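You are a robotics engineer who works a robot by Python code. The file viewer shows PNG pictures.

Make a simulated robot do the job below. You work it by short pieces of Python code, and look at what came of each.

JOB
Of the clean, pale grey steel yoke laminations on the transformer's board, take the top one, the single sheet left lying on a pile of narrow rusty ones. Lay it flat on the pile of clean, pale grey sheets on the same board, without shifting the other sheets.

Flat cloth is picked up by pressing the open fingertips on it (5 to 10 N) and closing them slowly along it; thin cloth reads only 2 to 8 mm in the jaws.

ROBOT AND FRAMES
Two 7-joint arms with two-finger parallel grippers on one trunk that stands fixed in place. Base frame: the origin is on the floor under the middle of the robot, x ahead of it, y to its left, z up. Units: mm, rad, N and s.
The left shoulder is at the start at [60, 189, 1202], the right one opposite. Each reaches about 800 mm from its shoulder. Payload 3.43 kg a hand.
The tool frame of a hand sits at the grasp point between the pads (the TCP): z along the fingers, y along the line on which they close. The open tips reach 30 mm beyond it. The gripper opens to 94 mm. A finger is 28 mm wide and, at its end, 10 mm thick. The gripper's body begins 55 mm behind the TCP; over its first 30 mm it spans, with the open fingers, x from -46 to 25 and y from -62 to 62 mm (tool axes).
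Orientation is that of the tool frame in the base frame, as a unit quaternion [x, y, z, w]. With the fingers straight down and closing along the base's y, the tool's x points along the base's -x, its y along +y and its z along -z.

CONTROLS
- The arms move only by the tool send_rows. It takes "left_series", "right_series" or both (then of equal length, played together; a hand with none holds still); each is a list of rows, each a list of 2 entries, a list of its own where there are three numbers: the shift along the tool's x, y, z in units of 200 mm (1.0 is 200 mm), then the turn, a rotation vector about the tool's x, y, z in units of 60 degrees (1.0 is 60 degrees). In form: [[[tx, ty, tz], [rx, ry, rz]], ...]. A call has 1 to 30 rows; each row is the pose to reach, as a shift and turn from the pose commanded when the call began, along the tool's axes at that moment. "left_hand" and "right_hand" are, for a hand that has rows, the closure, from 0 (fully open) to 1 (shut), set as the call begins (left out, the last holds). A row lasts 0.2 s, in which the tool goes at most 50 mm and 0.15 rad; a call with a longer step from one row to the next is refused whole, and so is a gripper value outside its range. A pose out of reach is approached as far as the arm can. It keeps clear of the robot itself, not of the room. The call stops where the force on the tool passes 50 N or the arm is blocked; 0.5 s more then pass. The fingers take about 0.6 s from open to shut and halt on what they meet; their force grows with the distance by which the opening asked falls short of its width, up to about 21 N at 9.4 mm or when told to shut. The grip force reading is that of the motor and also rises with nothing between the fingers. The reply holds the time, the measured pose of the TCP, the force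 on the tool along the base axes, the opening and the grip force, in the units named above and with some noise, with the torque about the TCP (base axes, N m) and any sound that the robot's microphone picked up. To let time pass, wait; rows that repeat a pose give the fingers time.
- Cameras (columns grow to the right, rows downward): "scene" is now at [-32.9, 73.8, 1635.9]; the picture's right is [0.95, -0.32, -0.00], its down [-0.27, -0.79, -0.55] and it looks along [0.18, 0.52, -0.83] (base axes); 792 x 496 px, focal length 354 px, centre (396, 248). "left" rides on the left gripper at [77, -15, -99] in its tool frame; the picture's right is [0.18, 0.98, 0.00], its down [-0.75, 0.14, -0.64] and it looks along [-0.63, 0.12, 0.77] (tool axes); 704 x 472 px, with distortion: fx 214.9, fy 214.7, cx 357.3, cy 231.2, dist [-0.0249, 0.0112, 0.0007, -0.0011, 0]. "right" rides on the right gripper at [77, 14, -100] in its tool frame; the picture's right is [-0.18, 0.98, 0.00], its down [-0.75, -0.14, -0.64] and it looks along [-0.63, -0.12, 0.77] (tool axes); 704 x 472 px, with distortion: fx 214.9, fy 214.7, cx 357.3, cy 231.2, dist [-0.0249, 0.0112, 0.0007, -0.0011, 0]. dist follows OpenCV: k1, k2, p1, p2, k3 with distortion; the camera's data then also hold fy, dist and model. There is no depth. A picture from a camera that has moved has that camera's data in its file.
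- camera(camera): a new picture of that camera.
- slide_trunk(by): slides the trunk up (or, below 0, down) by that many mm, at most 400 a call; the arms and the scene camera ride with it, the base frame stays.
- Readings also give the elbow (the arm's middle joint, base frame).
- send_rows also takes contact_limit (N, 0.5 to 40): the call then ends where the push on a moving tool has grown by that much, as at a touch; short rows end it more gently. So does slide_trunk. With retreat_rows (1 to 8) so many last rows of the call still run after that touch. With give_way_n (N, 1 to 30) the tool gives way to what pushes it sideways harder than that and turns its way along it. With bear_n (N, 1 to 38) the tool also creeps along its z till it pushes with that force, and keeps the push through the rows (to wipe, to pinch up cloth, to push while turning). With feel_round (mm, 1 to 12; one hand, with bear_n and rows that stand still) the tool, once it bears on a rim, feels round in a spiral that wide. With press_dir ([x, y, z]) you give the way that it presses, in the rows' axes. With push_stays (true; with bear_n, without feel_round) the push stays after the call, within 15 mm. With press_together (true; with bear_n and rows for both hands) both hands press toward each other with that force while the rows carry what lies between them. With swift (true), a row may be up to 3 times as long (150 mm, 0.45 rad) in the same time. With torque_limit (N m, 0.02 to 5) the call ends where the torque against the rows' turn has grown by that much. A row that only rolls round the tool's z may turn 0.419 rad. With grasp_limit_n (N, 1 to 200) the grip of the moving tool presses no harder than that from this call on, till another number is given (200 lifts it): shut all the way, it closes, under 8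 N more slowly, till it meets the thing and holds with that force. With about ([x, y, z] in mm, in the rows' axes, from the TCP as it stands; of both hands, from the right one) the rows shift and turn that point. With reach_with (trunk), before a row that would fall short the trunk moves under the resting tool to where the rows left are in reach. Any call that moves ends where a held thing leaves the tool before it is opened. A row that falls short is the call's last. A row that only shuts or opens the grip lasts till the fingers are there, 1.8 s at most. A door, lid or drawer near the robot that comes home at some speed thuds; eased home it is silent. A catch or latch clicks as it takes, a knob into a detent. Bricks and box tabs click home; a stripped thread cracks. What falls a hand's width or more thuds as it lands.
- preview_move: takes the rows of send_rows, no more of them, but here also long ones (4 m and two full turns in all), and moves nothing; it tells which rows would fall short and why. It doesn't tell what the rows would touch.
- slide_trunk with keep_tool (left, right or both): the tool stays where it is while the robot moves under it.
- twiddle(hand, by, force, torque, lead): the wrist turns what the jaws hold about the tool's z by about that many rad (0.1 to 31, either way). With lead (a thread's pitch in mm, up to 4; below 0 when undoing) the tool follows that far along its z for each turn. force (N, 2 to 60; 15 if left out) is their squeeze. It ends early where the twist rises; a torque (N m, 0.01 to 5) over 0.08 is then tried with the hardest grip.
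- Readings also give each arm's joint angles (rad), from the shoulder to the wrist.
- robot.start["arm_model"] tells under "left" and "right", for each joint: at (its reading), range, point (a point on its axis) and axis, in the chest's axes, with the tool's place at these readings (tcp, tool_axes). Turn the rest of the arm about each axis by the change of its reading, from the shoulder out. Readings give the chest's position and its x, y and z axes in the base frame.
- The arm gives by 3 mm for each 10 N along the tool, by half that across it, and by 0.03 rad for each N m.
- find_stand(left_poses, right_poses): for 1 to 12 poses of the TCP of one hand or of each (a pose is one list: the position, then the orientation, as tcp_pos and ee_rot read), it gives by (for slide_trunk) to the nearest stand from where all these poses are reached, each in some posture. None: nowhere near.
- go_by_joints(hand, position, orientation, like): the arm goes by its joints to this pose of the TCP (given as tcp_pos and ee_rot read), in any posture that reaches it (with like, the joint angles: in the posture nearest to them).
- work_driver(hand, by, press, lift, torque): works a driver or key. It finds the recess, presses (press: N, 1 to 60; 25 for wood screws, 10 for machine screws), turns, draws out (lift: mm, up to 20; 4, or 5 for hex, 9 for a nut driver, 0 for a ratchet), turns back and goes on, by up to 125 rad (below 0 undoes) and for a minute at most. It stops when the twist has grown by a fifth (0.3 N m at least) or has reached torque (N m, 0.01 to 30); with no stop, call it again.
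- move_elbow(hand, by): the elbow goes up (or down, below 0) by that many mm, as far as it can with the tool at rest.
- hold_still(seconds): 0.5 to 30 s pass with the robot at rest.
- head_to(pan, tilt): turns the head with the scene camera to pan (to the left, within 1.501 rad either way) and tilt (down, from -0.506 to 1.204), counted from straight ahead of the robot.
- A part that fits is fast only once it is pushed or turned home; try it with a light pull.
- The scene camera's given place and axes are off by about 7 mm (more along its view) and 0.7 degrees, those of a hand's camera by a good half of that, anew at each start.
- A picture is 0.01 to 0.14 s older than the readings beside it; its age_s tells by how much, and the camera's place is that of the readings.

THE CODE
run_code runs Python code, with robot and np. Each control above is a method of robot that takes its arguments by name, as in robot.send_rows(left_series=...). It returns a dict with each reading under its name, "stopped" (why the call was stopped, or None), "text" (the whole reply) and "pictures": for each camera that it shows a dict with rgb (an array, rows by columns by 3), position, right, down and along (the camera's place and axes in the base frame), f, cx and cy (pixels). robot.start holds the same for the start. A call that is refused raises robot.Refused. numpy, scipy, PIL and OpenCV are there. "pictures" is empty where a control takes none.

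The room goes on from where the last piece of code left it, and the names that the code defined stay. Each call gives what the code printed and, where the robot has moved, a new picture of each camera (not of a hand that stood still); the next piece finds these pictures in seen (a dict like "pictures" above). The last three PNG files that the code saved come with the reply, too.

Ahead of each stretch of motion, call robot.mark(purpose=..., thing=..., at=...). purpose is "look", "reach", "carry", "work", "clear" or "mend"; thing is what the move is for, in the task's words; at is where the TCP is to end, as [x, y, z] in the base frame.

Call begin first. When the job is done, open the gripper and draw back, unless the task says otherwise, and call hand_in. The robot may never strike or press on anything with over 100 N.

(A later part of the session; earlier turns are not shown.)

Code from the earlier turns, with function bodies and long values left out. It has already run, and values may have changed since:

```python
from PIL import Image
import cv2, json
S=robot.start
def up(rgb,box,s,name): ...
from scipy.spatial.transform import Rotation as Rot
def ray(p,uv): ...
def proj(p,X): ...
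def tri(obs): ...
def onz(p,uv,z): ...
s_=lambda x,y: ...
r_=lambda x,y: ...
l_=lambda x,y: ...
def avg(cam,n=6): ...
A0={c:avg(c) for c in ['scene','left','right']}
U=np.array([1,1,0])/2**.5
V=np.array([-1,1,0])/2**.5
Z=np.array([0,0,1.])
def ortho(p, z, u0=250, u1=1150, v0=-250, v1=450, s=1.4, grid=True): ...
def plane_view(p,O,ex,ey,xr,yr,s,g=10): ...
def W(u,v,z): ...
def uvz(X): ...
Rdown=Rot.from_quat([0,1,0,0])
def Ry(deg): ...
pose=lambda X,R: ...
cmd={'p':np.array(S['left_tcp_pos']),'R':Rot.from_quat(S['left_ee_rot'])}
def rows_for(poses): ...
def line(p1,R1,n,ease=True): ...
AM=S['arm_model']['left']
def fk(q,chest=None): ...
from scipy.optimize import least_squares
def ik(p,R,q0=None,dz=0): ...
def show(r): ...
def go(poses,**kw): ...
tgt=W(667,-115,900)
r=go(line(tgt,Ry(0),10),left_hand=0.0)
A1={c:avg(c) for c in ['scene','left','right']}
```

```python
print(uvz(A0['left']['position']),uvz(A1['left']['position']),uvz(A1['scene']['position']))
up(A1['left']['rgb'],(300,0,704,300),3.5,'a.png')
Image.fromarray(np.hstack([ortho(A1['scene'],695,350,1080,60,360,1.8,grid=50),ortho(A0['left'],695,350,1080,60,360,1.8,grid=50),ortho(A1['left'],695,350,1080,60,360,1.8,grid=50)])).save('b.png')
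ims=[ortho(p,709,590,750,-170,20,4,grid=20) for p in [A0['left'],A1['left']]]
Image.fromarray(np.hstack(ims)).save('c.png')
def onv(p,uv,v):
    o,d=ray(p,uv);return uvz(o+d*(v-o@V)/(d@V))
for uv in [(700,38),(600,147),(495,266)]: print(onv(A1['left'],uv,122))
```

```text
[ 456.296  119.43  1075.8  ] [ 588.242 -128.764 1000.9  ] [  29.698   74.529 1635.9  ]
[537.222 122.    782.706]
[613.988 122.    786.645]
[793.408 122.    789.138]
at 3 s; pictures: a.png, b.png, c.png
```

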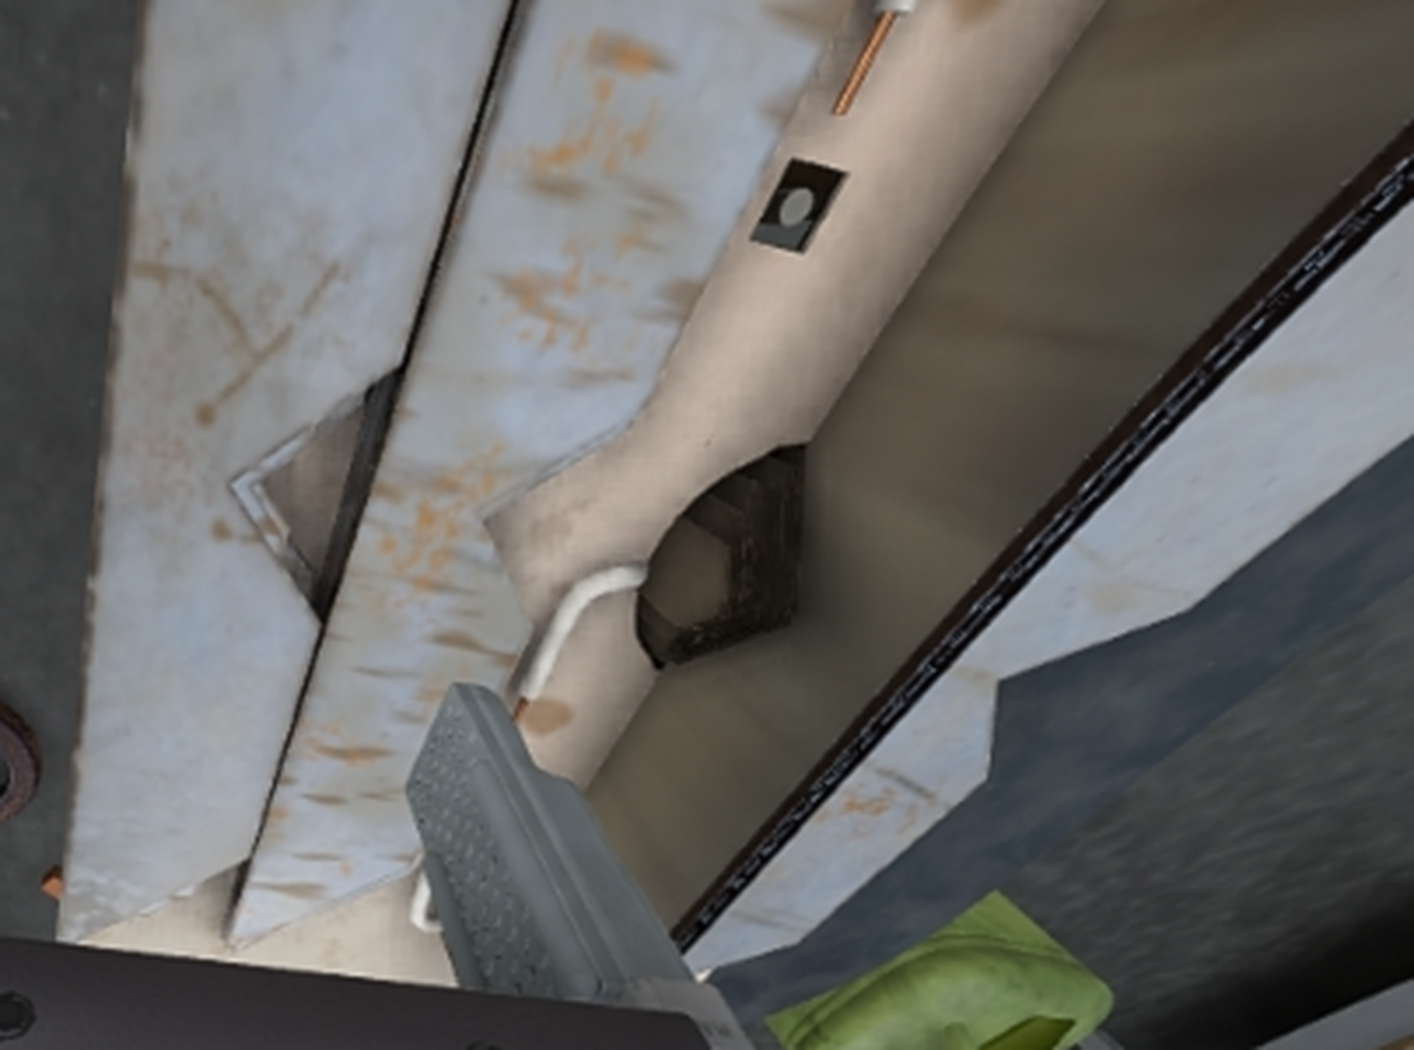

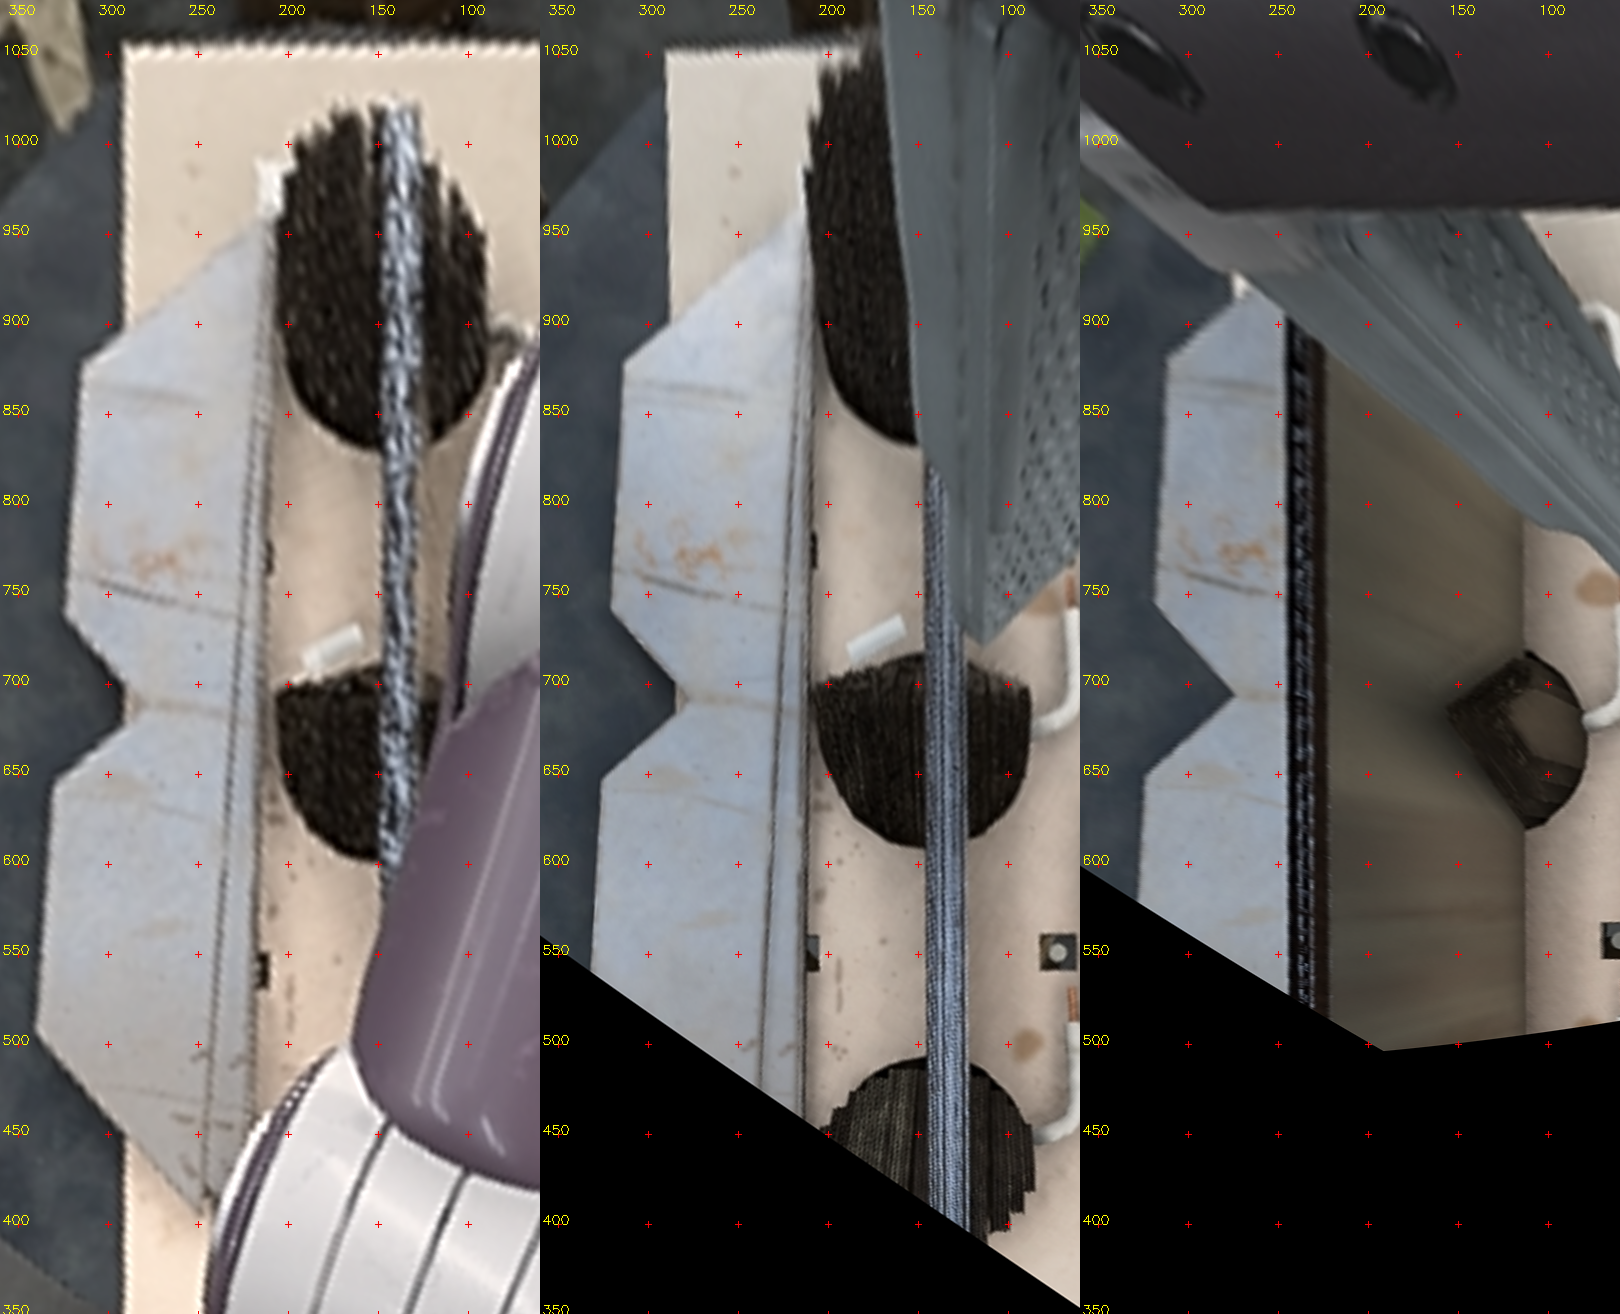

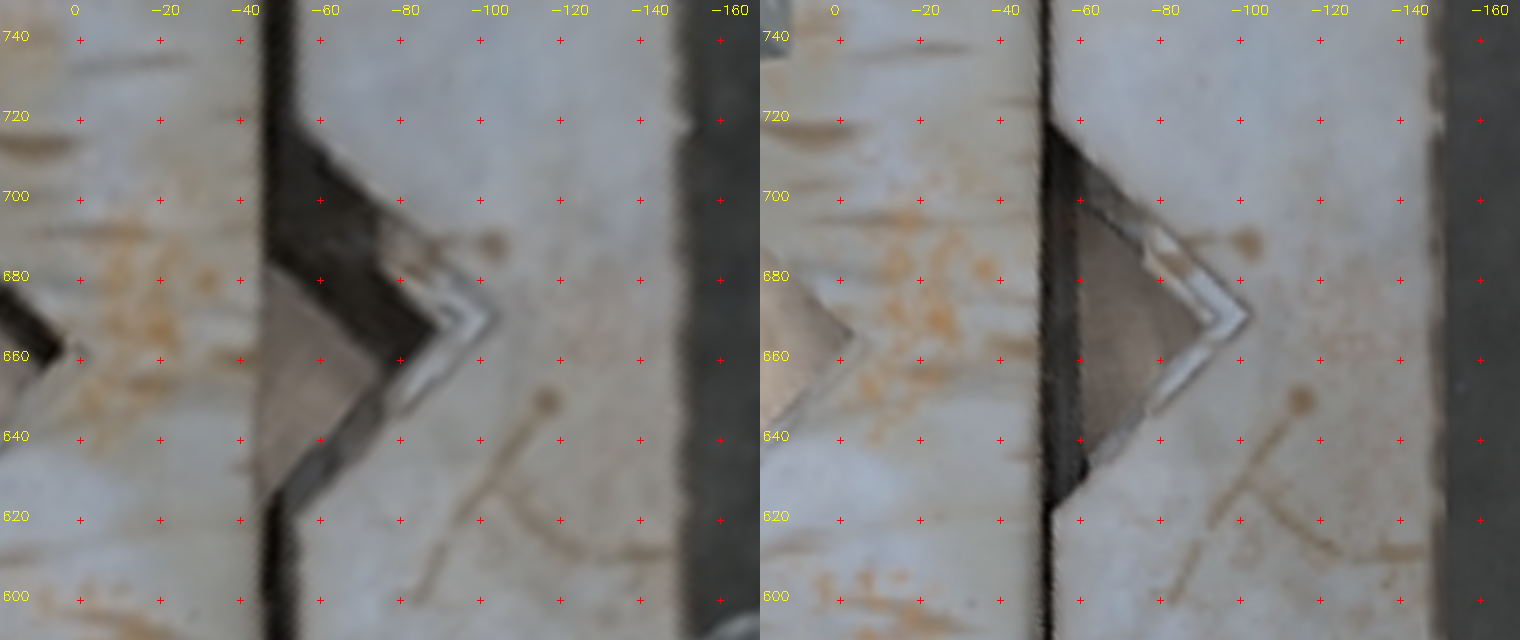

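```python
r=robot.slide_trunk(by=-80);show(r);print(r['text'])
cmd['p']=cmd['p']-80*Z
A2={c:avg(c) for c in ['scene','left','right']}
print(uvz(A2['left']['position']))
ims=[ortho(p,711,590,750,-170,20,4,grid=20) for p in [A1['left'],A2['left']]]
Image.fromarray(np.hstack(ims)).save('c.png')
def zmatch(ps,box,zs):
    out=[]
    for z in zs:
        g=[cv2.GaussianBlur(ortho(p,z,*box,2,grid=False).astype('f4'),(0,0),1.5) for p in ps]
        g=[x-cv2.GaussianBlur(x,(0,0),10) for x in g]
        g=[(x-x.mean())/x.std() for x in g]
        out.append((g[0]*g[1]).mean())
    i=int(np.argmax(out));return zs[i],round(float(out[i]),3)
for nm,box in [('sheet',(595,655,-140,-95)),('neigh',(630,700,-42,-10)),('neigh2',(520,600,-40,30))]:
    for a,b in [(A0,A1),(A0,A2),(A1,A2)]:
        print(nm,zmatch([a['left'],b['left']],box,np.arange(695,725,.5)))
print('pile',zmatch([A0['left'],A1['left']],(735,800,250,310),np.arange(680,715,.5)))
```

```text
stopped None | t 4.7 uvz [ 665.317 -114.622  822.3  ] rot(uvz deg) [ 0.018 -0.256 -0.078] F [0.283 0.283 0.6  ] T [-0.014 -0.014  0.   ] w 93.8 g 0.0
time_s: 4.7
left_tcp_pos: [551.5, 389.4, 822.3]
left_ee_rot: [-0.382, 0.924, 0.001, 0.002]
left_ft_force: [0.0, 0.4, 0.6]
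left_ft_torque: [0.0, -0.02, 0.0]
left_width: 93.8
left_finger_force: 0.0
left_joint angles: [0.386, 1.169, 0.148, 1.019, -0.005, 0.801, 0.403]
left_elbow: [347.1, 303.7, 1191.7]
right_tcp_pos: [405.5, 82.3, 863.1]
right_ee_rot: [0.0, 1.0, -0.002, -0.001]
right_ft_force: [1.1, -0.3, 0.1]
right_ft_torque: [-0.01, 0.0, 0.01]
right_width: 94.1
right_finger_force: 0.0
right_joint angles: [-0.665, 0.735, 0.372, 1.477, -0.002, 0.559, 0.665]
right_elbow: [266.3, -27.6, 1278.0]
trunk travel left (down, up): [-694.0, 296.0]
chest position: [2.0, 1.2, 1122.8]
chest axes: [[1.0, 0.0, -0.0022], [0.0, 1.0, -0.0014], [0.0022, 0.0014, 1.0]]
head pan, tilt: [1.241, 0.981]
[ 587.606 -128.835  922.5  ]
sheet (np.float64(710.5), 0.89)
sheet (np.float64(711.5), 0.883)
sheet (np.float64(712.5), 0.959)
neigh (np.float64(702.0), 0.865)
neigh (np.float64(702.0), 0.733)
neigh (np.float64(700.0), 0.941)
neigh2 (np.float64(701.0), 0.399)
neigh2 (np.float64(703.5), 0.248)
neigh2 (np.float64(722.5), -0.009)
pile (np.float64(692.0), 0.823)
at 5 s; pictures: scene, right, left, c.png
```

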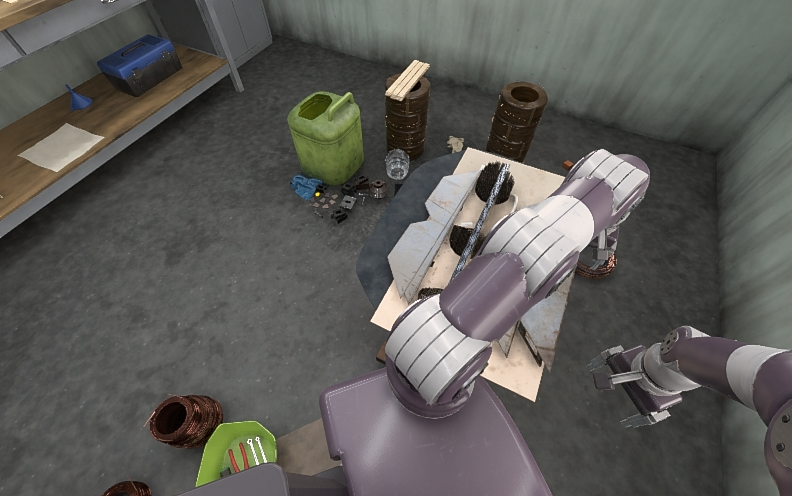

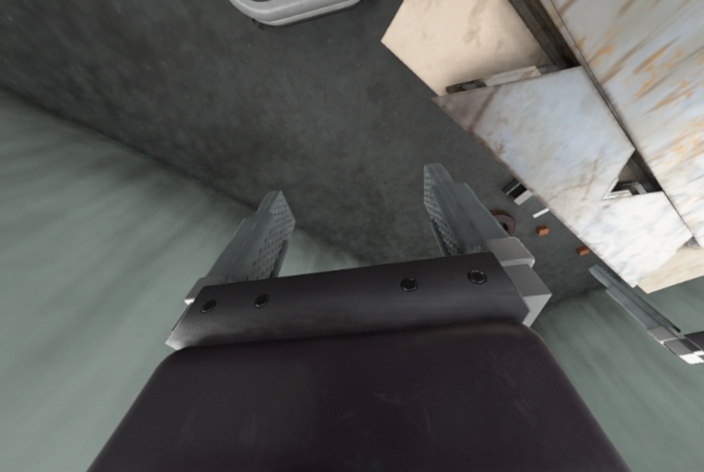

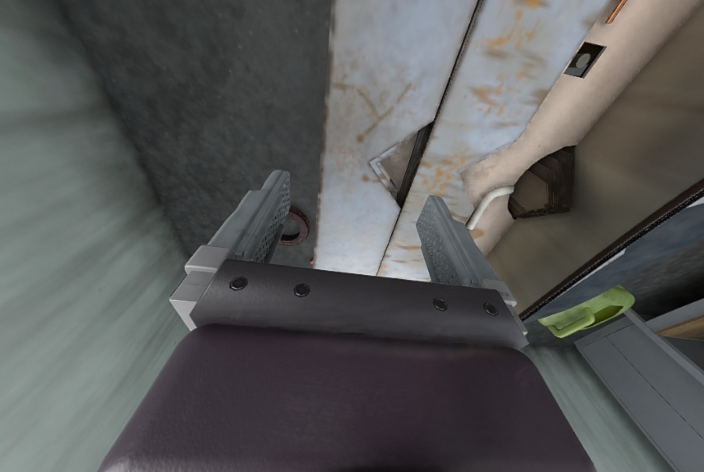

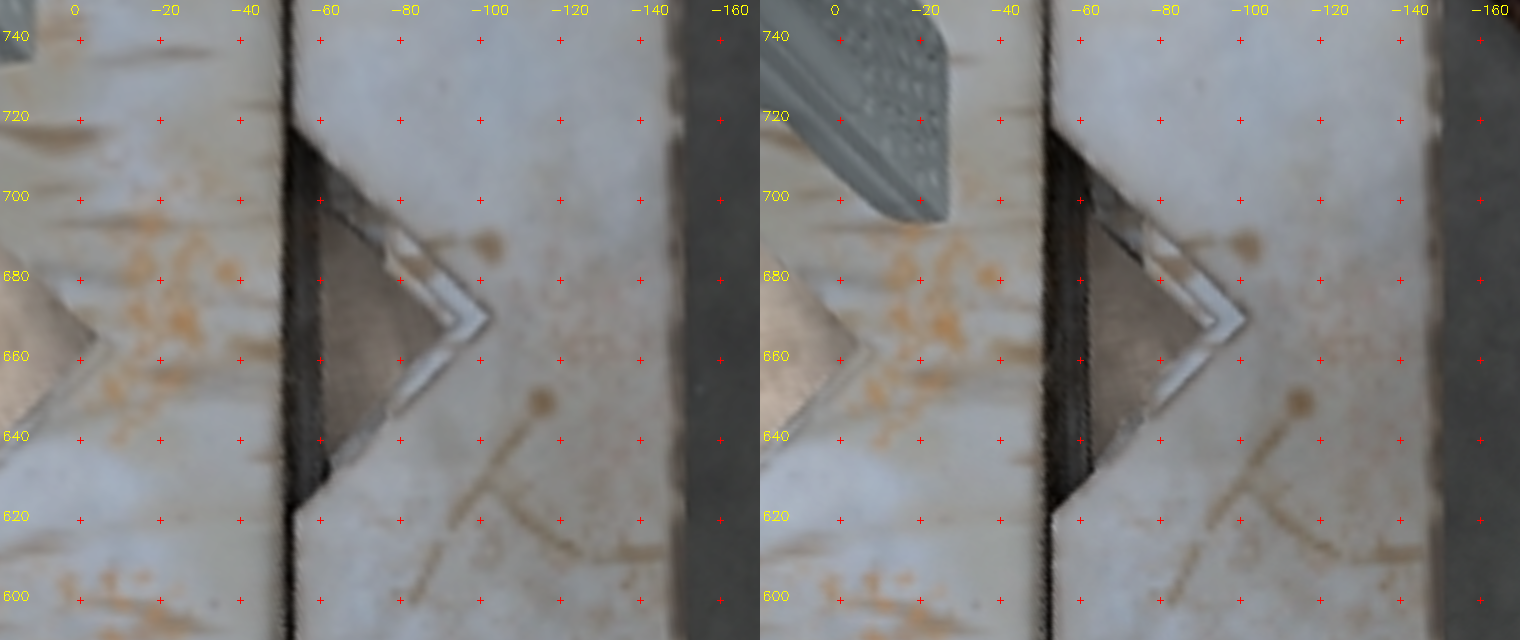

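```python
cmd['p']=W(665.3,-114.5,822)
r=go(line(W(669.5,-114,754),Ry(0),5),left_hand=1-86/94)
A3={c:avg(c) for c in ['left','right']}
print(uvz(A3['left']['position']))
for a in (A0,A1,A2): print(zmatch([a['left'],A3['left']],(605,655,-140,-95),np.arange(700,720,.5)))
def foot(im,r,box,s,z=None):
    R=Rot.from_quat(r['left_ee_rot']);t=np.array(r['left_tcp_pos']);w=r['left_width']/2
    for sg in(-1,1):
        pts=[uvz(t+R.apply([x,sg*y,30])) for x,y in[(-14,w),(14,w),(14,w+10),(-14,w+10)]]
        cv2.polylines(im,[np.array([[(box[3]-q[1])*s,(box[1]-q[0])*s] for q in pts]).round().astype(np.int32)],True,(0,255,0),1)
    return im
box=(600,740,-180,-30)
Image.fromarray(foot(ortho(A3['left'],711.5,*box,6,grid=10),r,box,6)).save('c.png')
R=Rot.from_quat(r['left_ee_rot']).as_matrix();t=np.array(r['left_tcp_pos'])
Image.fromarray(np.hstack([plane_view(A3['left'],t+R[:,1]*r['left_width']/2*sg,R[:,0],R[:,2],(-30,30),(-10,55),8) for sg in(-1,1)])).save('a.png')
```

```text
stopped None | t 5.9 uvz [ 669.701 -113.915  751.9  ] rot(uvz deg) [ 0.15   0.062 -0.184] F [-0.283  0.566 -0.4  ] T [-0.035  0.007  0.04 ] w 85.9 g 0.0
[ 592.414 -128.552  851.5  ]
(np.float64(711.0), 0.877)
(np.float64(710.5), 0.974)
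(np.float64(707.5), 0.957)
at 6 s; pictures: scene, left, c.png, a.png
```

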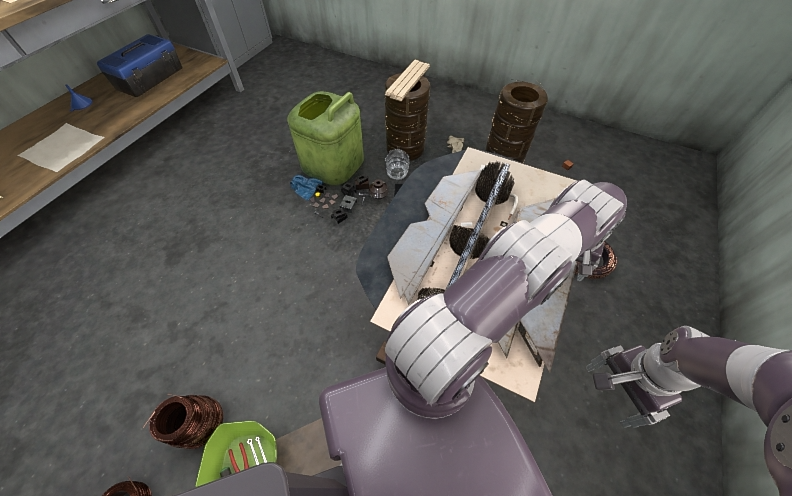

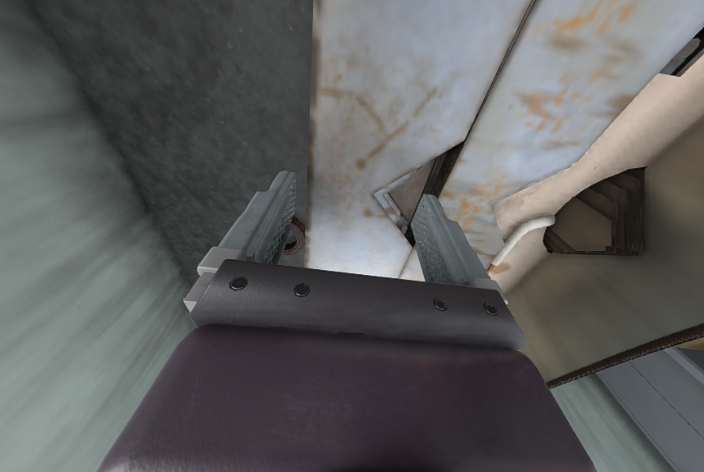

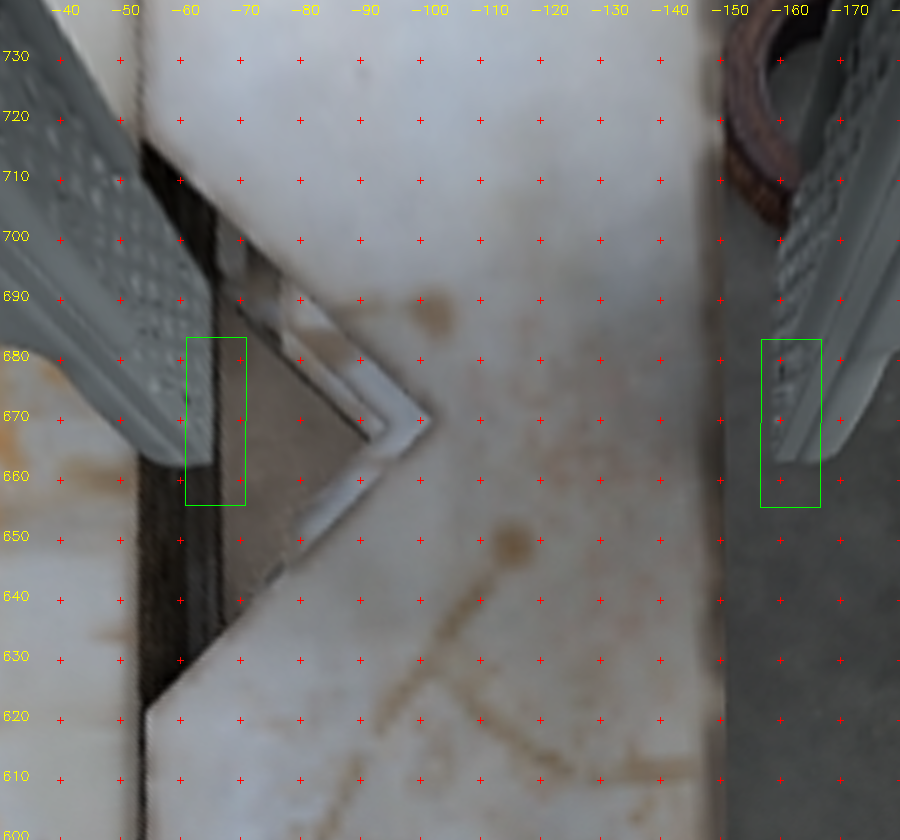

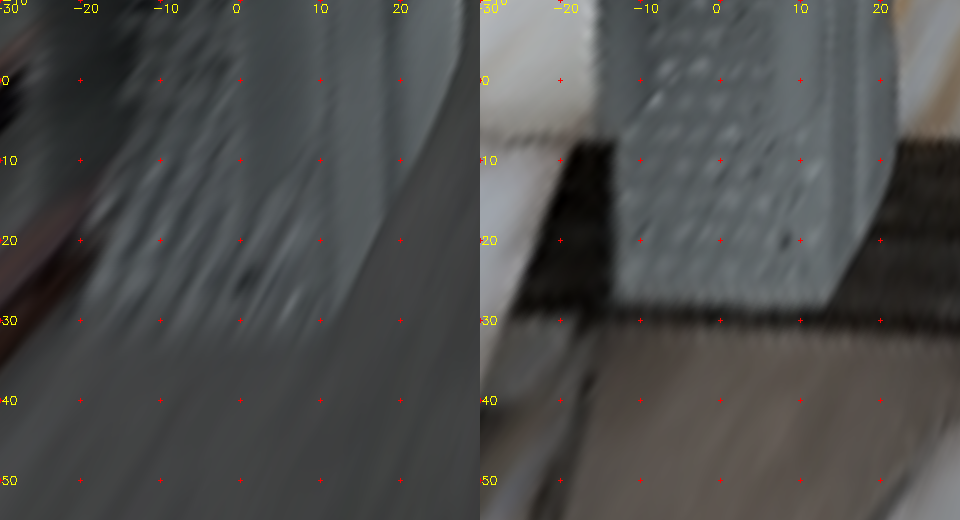

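```python
r=go(line(W(668.8,-114,736.5),Ry(0),4,ease=False),contact_limit=3)
A4={c:avg(c) for c in ['left','right']}
print(uvz(A4['left']['position']))
for a in (A0,A1,A2): print(zmatch([a['left'],A4['left']],(605,655,-140,-95),np.arange(700,720,.5)))
Image.fromarray(foot(ortho(A4['left'],710.5,*box,6,grid=10),r,box,6)).save('c.png')
up(A4['right']['rgb'],(520,110,704,300),5,'a.png')
```

```text
stopped None | t 7.1 uvz [ 669.63  -113.279  736.2  ] rot(uvz deg) [ 0.106 -0.044 -0.184] F [ 0.778 -0.354 -0.3  ] T [0.021 0.007 0.02 ] w 85.9 g 0.1
[ 590.576 -126.855  834.8  ]
(np.float64(713.0), 0.903)
(np.float64(707.5), 0.673)
(np.float64(704.5), 0.782)
at 7 s; pictures: scene, left, c.png, a.png
```

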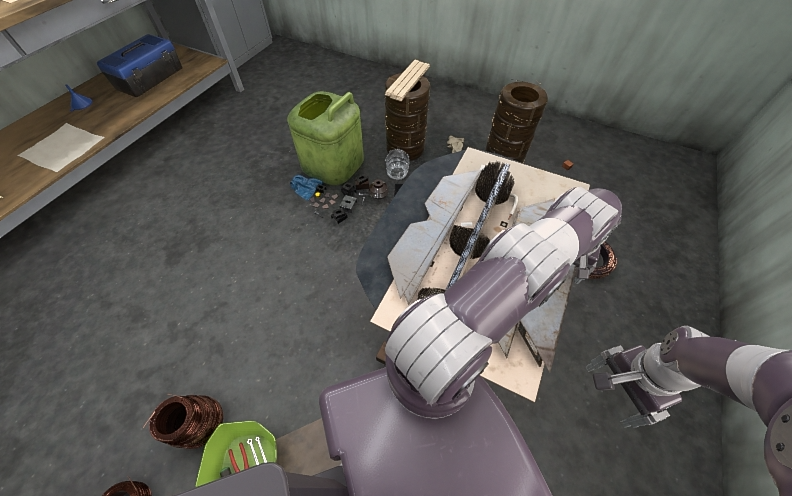

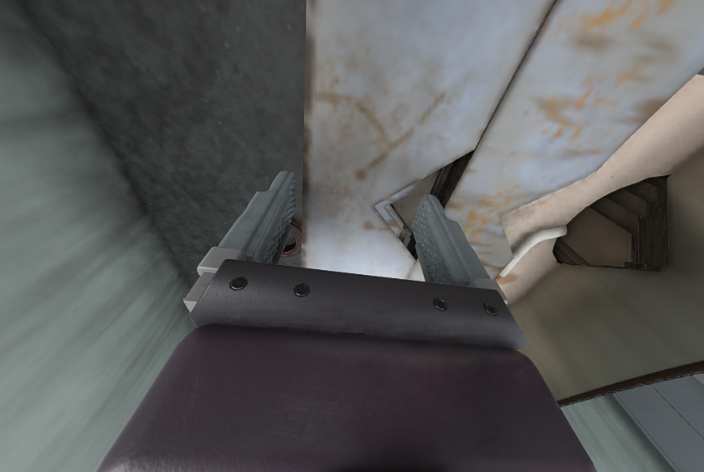

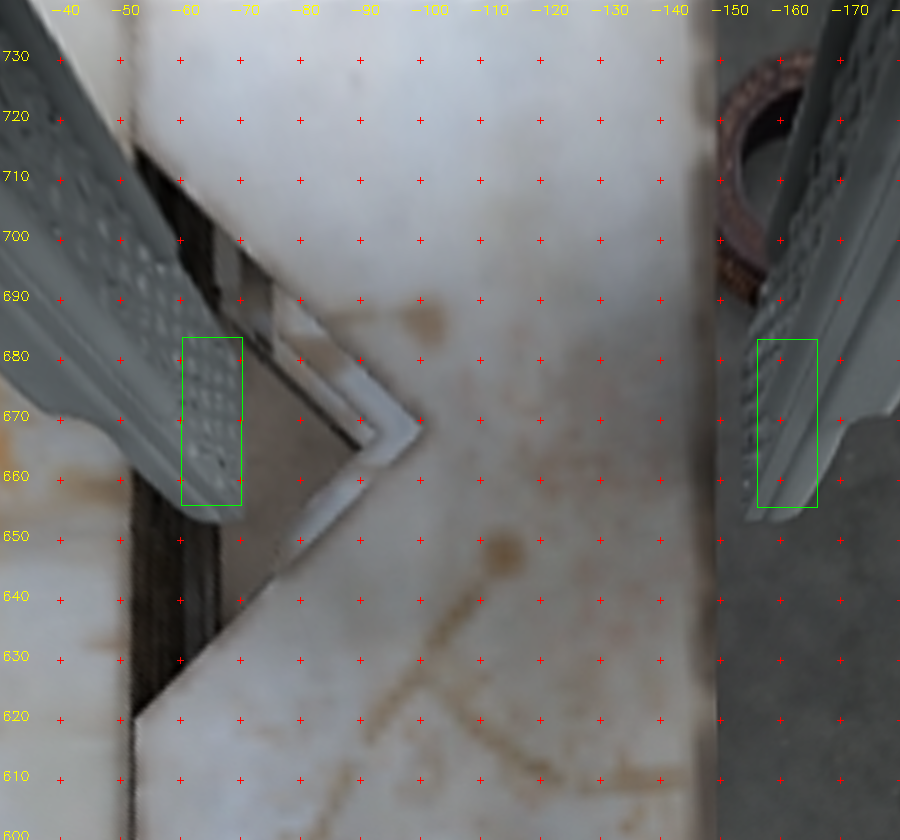

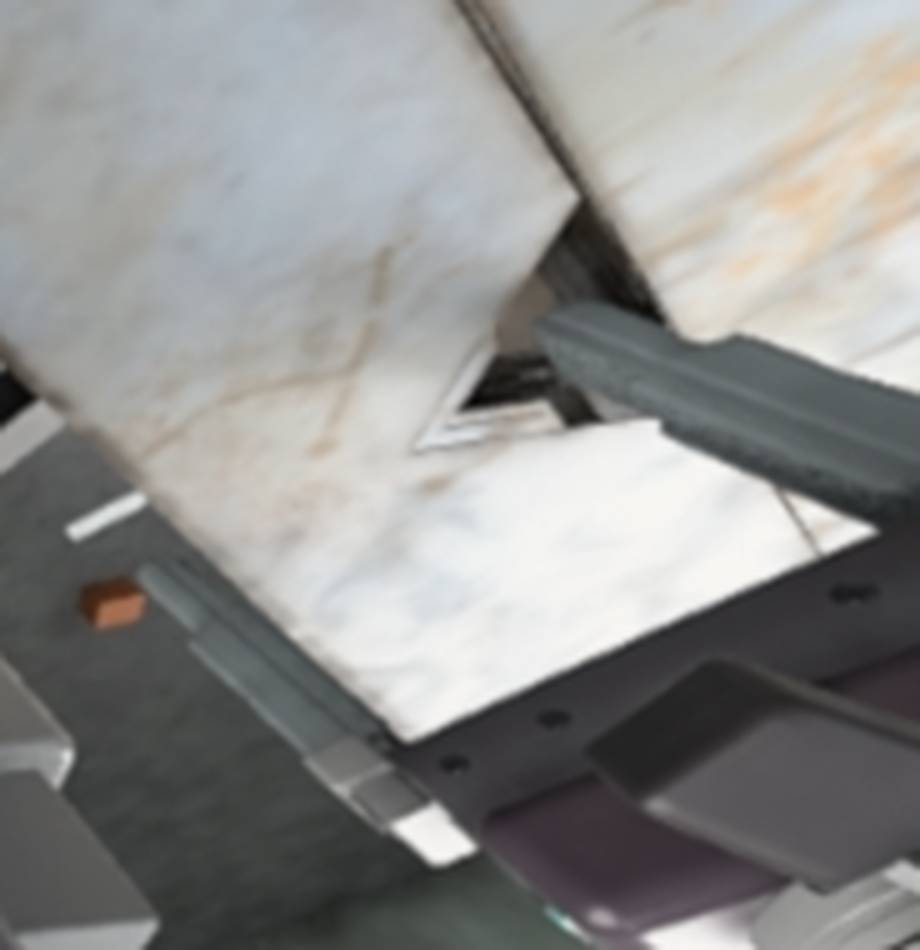

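```python
def lo(x,y,p=A4['left'],z=710.5,box=box,s=6): return (p,proj(p,W(box[1]-y/s,box[3]-x/s,z))[0])
def rr(x,y,p=A4['right']): return (p,(520+x/5-.5,110+y/5-.5))
F={'dot1':[lo(502,555),rr(323,446)],'dot2':[lo(426,326),rr(436,484)],'apex':[lo(425,428),rr(411,452)],'corner':[lo(134,720),rr(580,197)],
'tipN':[lo(240,522),rr(533,328)],'tipO':[lo(744,520),rr(148,562)]}
for k,o in F.items():
    X,e=tri(o);print(k,uvz(X),e)
up(A4['right']['rgb'],(535,195,595,255),14,'a.png')
up(A4['right']['rgb'],(595,140,665,210),12,'b.png')
up(A4['left']['rgb'],(260,130,490,270),6,'c.png')
```

```text
dot1 [ 648.782 -113.806  707.741] [0.4, 0.4]
dot2 [ 685.802 -101.583  710.238] [0.6, 0.6]
apex [ 669.636 -101.016  708.878] [0.5, 0.5]
corner [620.47  -51.179 708.301] [0.2, 0.2]
tipN [654.944 -68.338 706.487] [0.2, 0.2]
tipO [ 660.259 -159.449  699.209] [3.0, 3.0]
at 7 s; pictures: a.png, b.png, c.png
```

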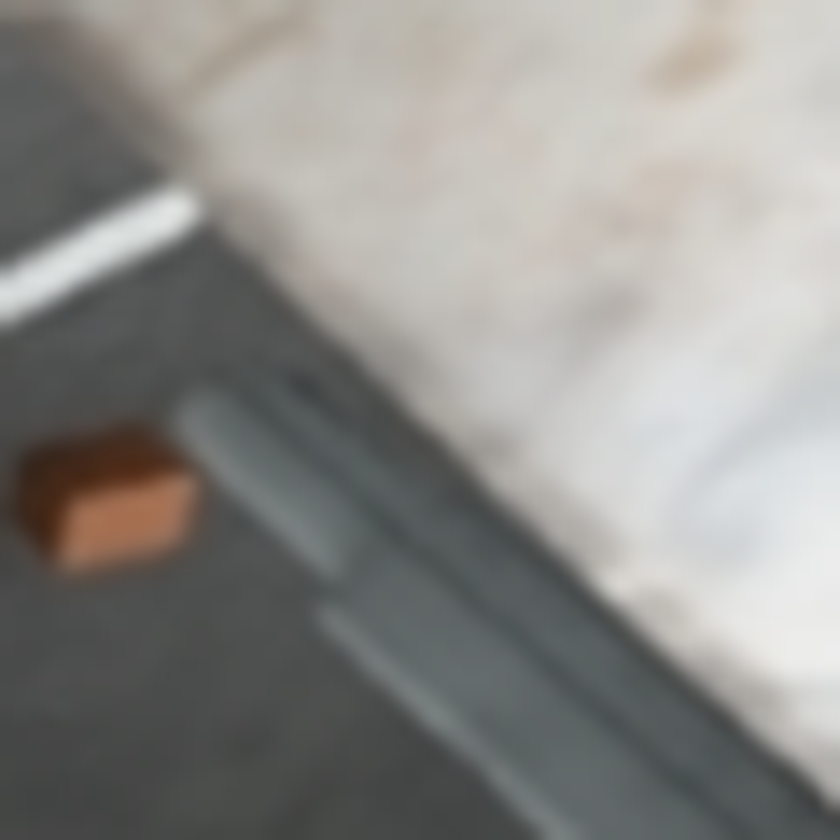

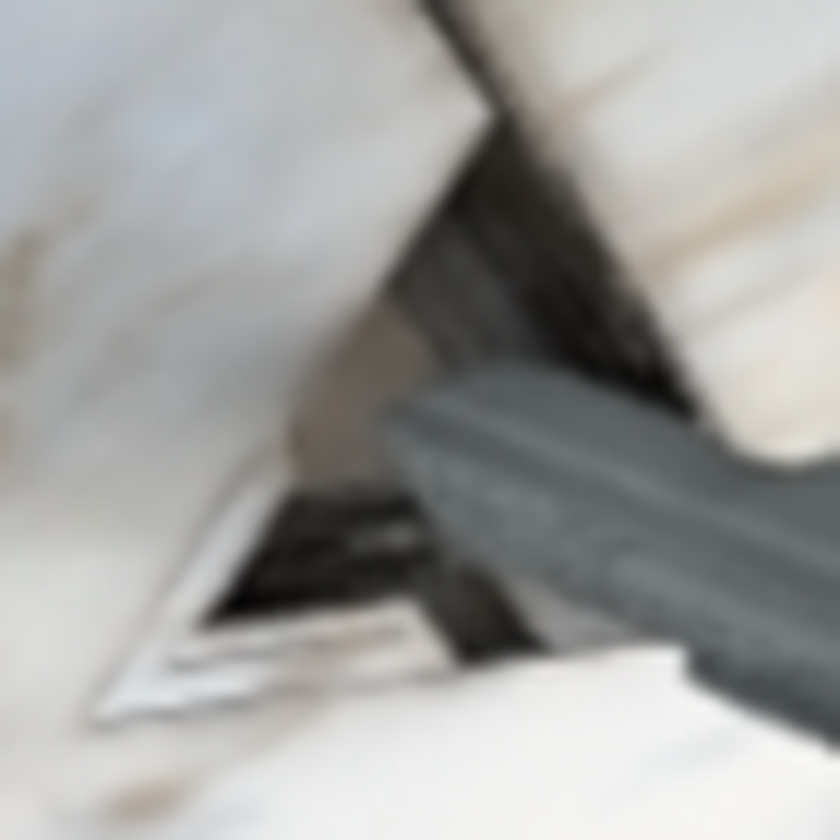

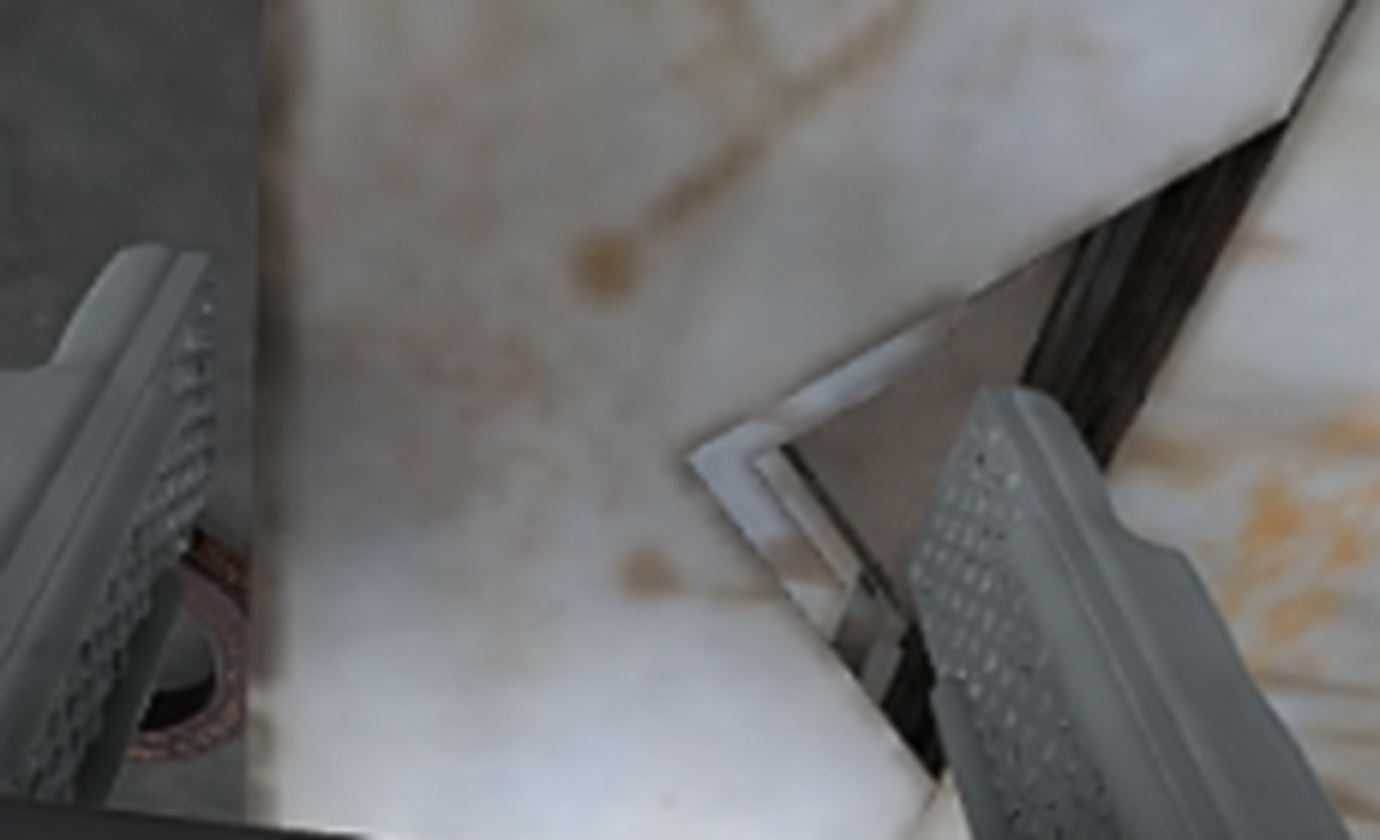

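```python
robot.mark(purpose='reach',thing='single pale grey sheet on the narrow rusty pile',at=list(map(float,W(668.8,-102.5,731.5))))
r=go([(W(668.8,-112.5,731.5),Ry(0)),(W(668.8,-109,731.5),Ry(0))])
r=go([(W(668.8,-105.5,731.5),Ry(0)),(W(668.8,-102.5,731.5),Ry(0))],left_hand=1-74/94)
A5={c:avg(c,3) for c in ['left','right']}
up(A5['left']['rgb'],(260,130,490,270),6,'c.png')
up(A5['right']['rgb'],(420,50,704,300),4,'a.png')
```

```text
stopped None | t 7.9 uvz [ 668.287 -108.258  730.2  ] rot(uvz deg) [ 0.062 -0.15  -0.184] F [-0.071 -0.071 -0.3  ] T [-0.042  0.     0.   ] w 85.9 g 0.1
stopped None | t 8.6 uvz [ 669.347 -102.106  731.   ] rot(uvz deg) [ 0.062 -0.15  -0.184] F [ 0.495 -0.354  0.   ] T [0.021 0.035 0.03 ] w 73.8 g 0.0
at 9 s; pictures: scene, left, c.png, a.png
```

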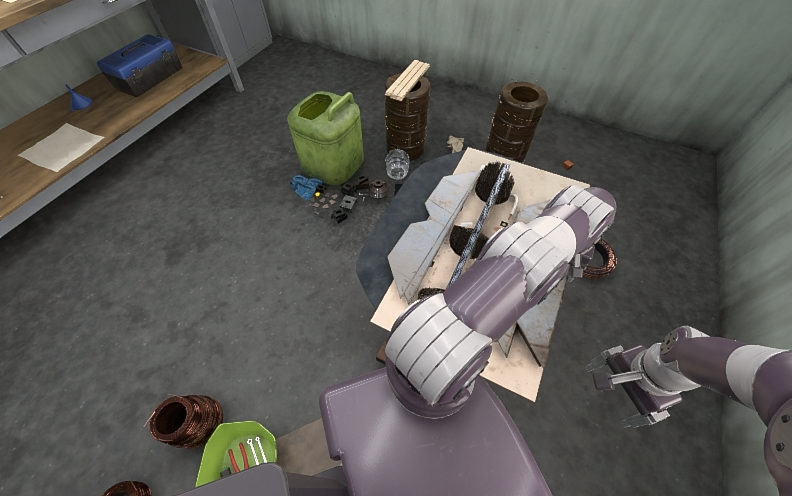

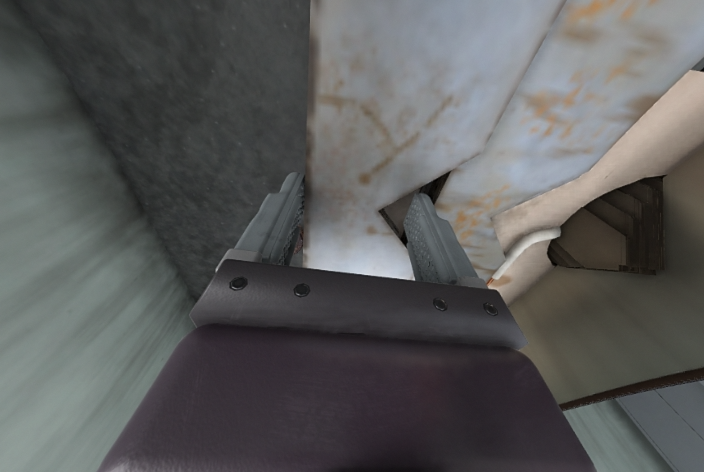

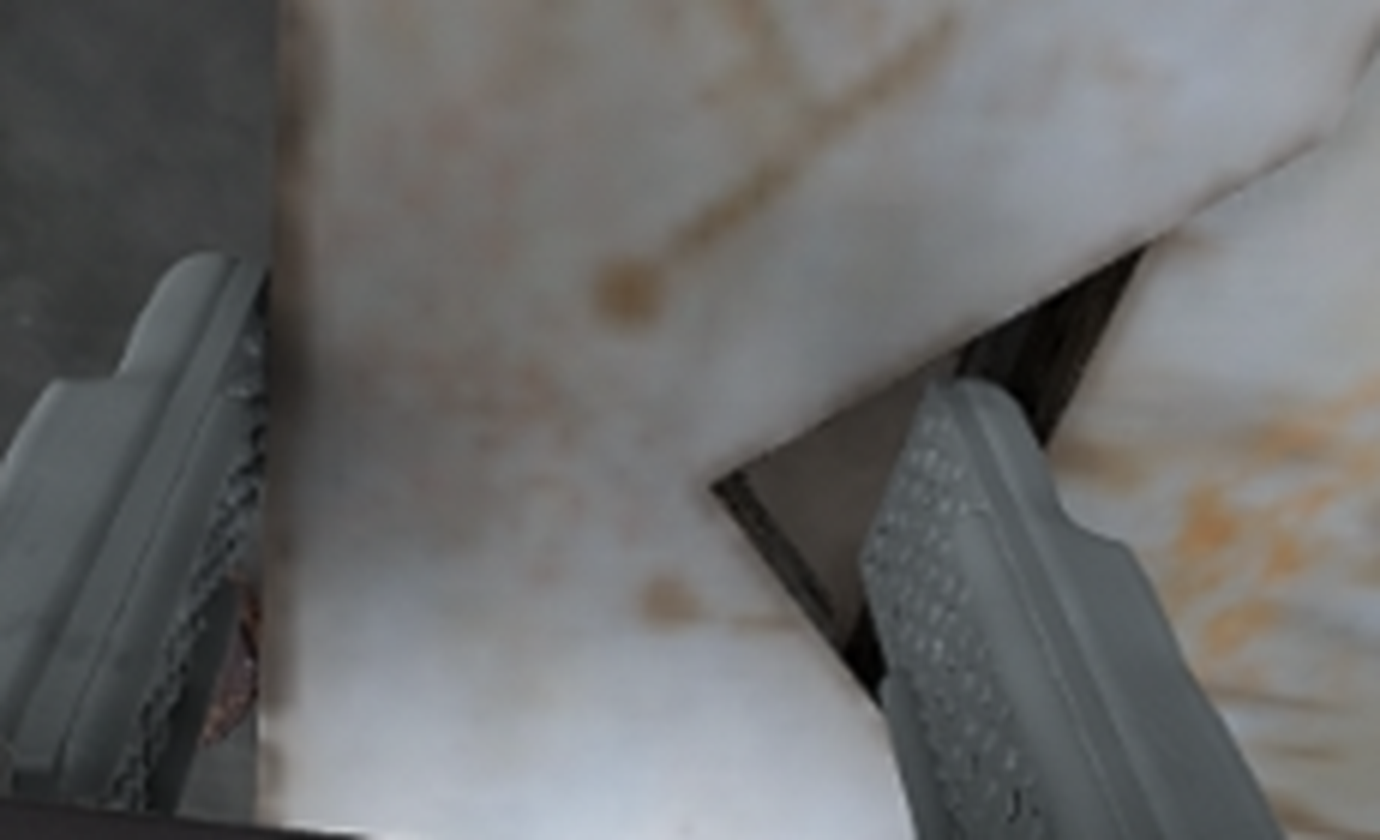

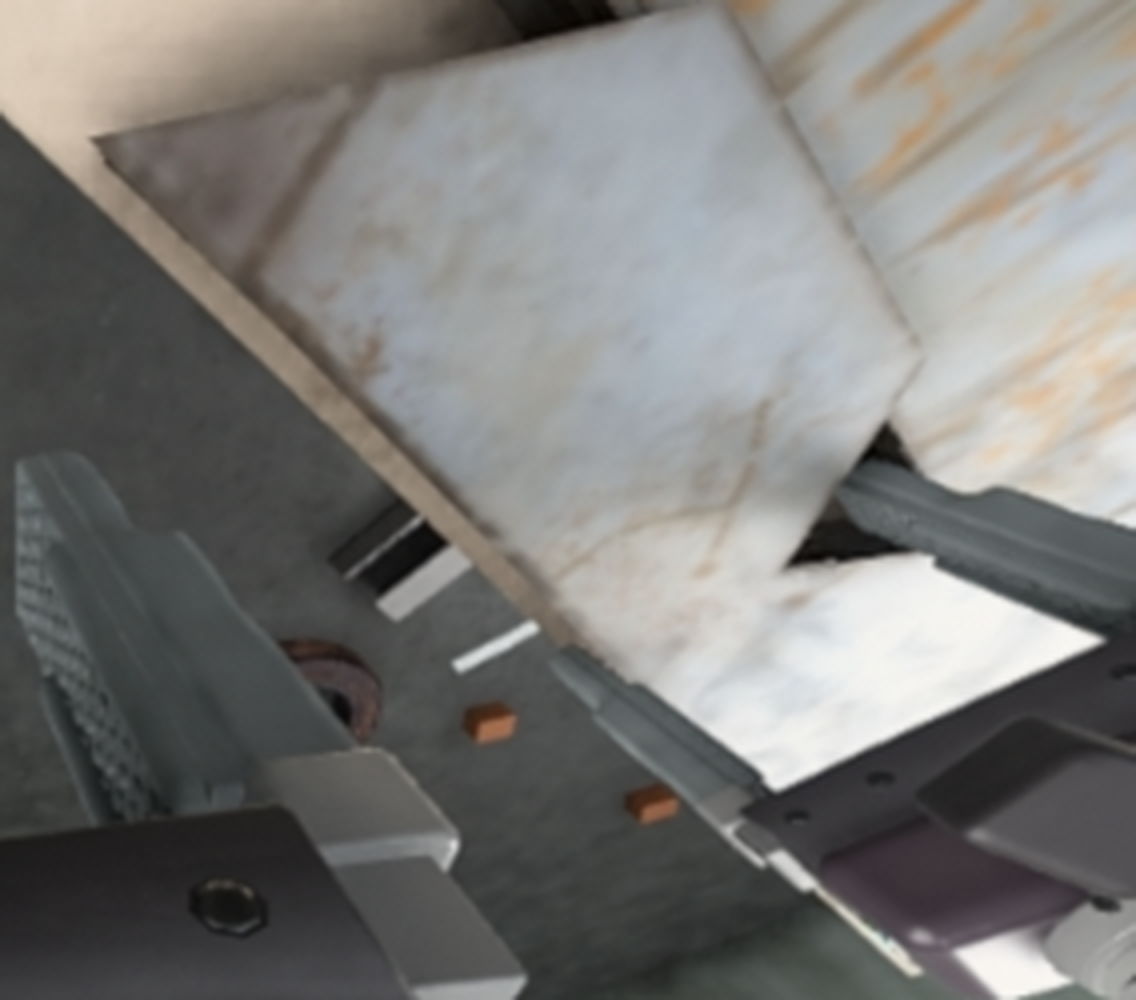

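```python
r=go([(W(668.8,-103.3,731.5),Ry(0))]*3,left_hand=1.0,grasp_limit_n=16)
print(r['text'])
A6={c:avg(c,3) for c in ['left','right']}
up(A6['left']['rgb'],(260,130,490,270),6,'c.png')
up(A6['right']['rgb'],(420,50,704,300),4,'a.png')
```

```text
stopped None | t 10.2 uvz [ 669.559 -102.46   731.3  ] rot(uvz deg) [ 0.044  0.106 -0.184] F [-0.707 -0.99   2.2  ] T [-0.007 -0.049 -0.03 ] w 63.1 g 14.8
time_s: 10.2
left_tcp_pos: [545.9, 401.0, 731.3]
left_ee_rot: [-0.381, 0.924, 0.0, -0.001]
left_ft_force: [0.2, -1.2, 2.2]
left_mean force: [-0.1, -0.05, 1.1]
left_ft_torque: [0.03, -0.04, -0.03]
left_width: 63.1
left_finger_force: 14.8
left_joint angles: [0.412, 1.442, 0.124, 0.815, -0.002, 0.763, 0.374]
left_elbow: [348.9, 314.2, 1109.6]
right_tcp_pos: [405.7, 82.3, 862.6]
right_ee_rot: [0.0, 1.0, -0.002, -0.001]
right_ft_force: [-0.8, -0.3, -0.7]
right_mean force: [-0.64, -0.12, -0.35]
right_ft_torque: [-0.01, 0.01, -0.03]
right_width: 94.1
right_finger_force: 0.1
right_joint angles: [-0.665, 0.737, 0.372, 1.477, -0.002, 0.559, 0.665]
right_elbow: [266.3, -27.6, 1278.0]
left joints allow a turn about the tool's z of: [3.316, -2.618]
trunk travel left (down, up): [-694.0, 296.0]
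chest position: [2.2, 1.3, 1122.8]
chest axes: [[1.0, 0.0, -0.0024], [0.0, 1.0, -0.0014], [0.0024, 0.0014, 1.0]]
head pan, tilt: [1.241, 0.981]
at 10 s; pictures: scene, left, c.png, a.png
```

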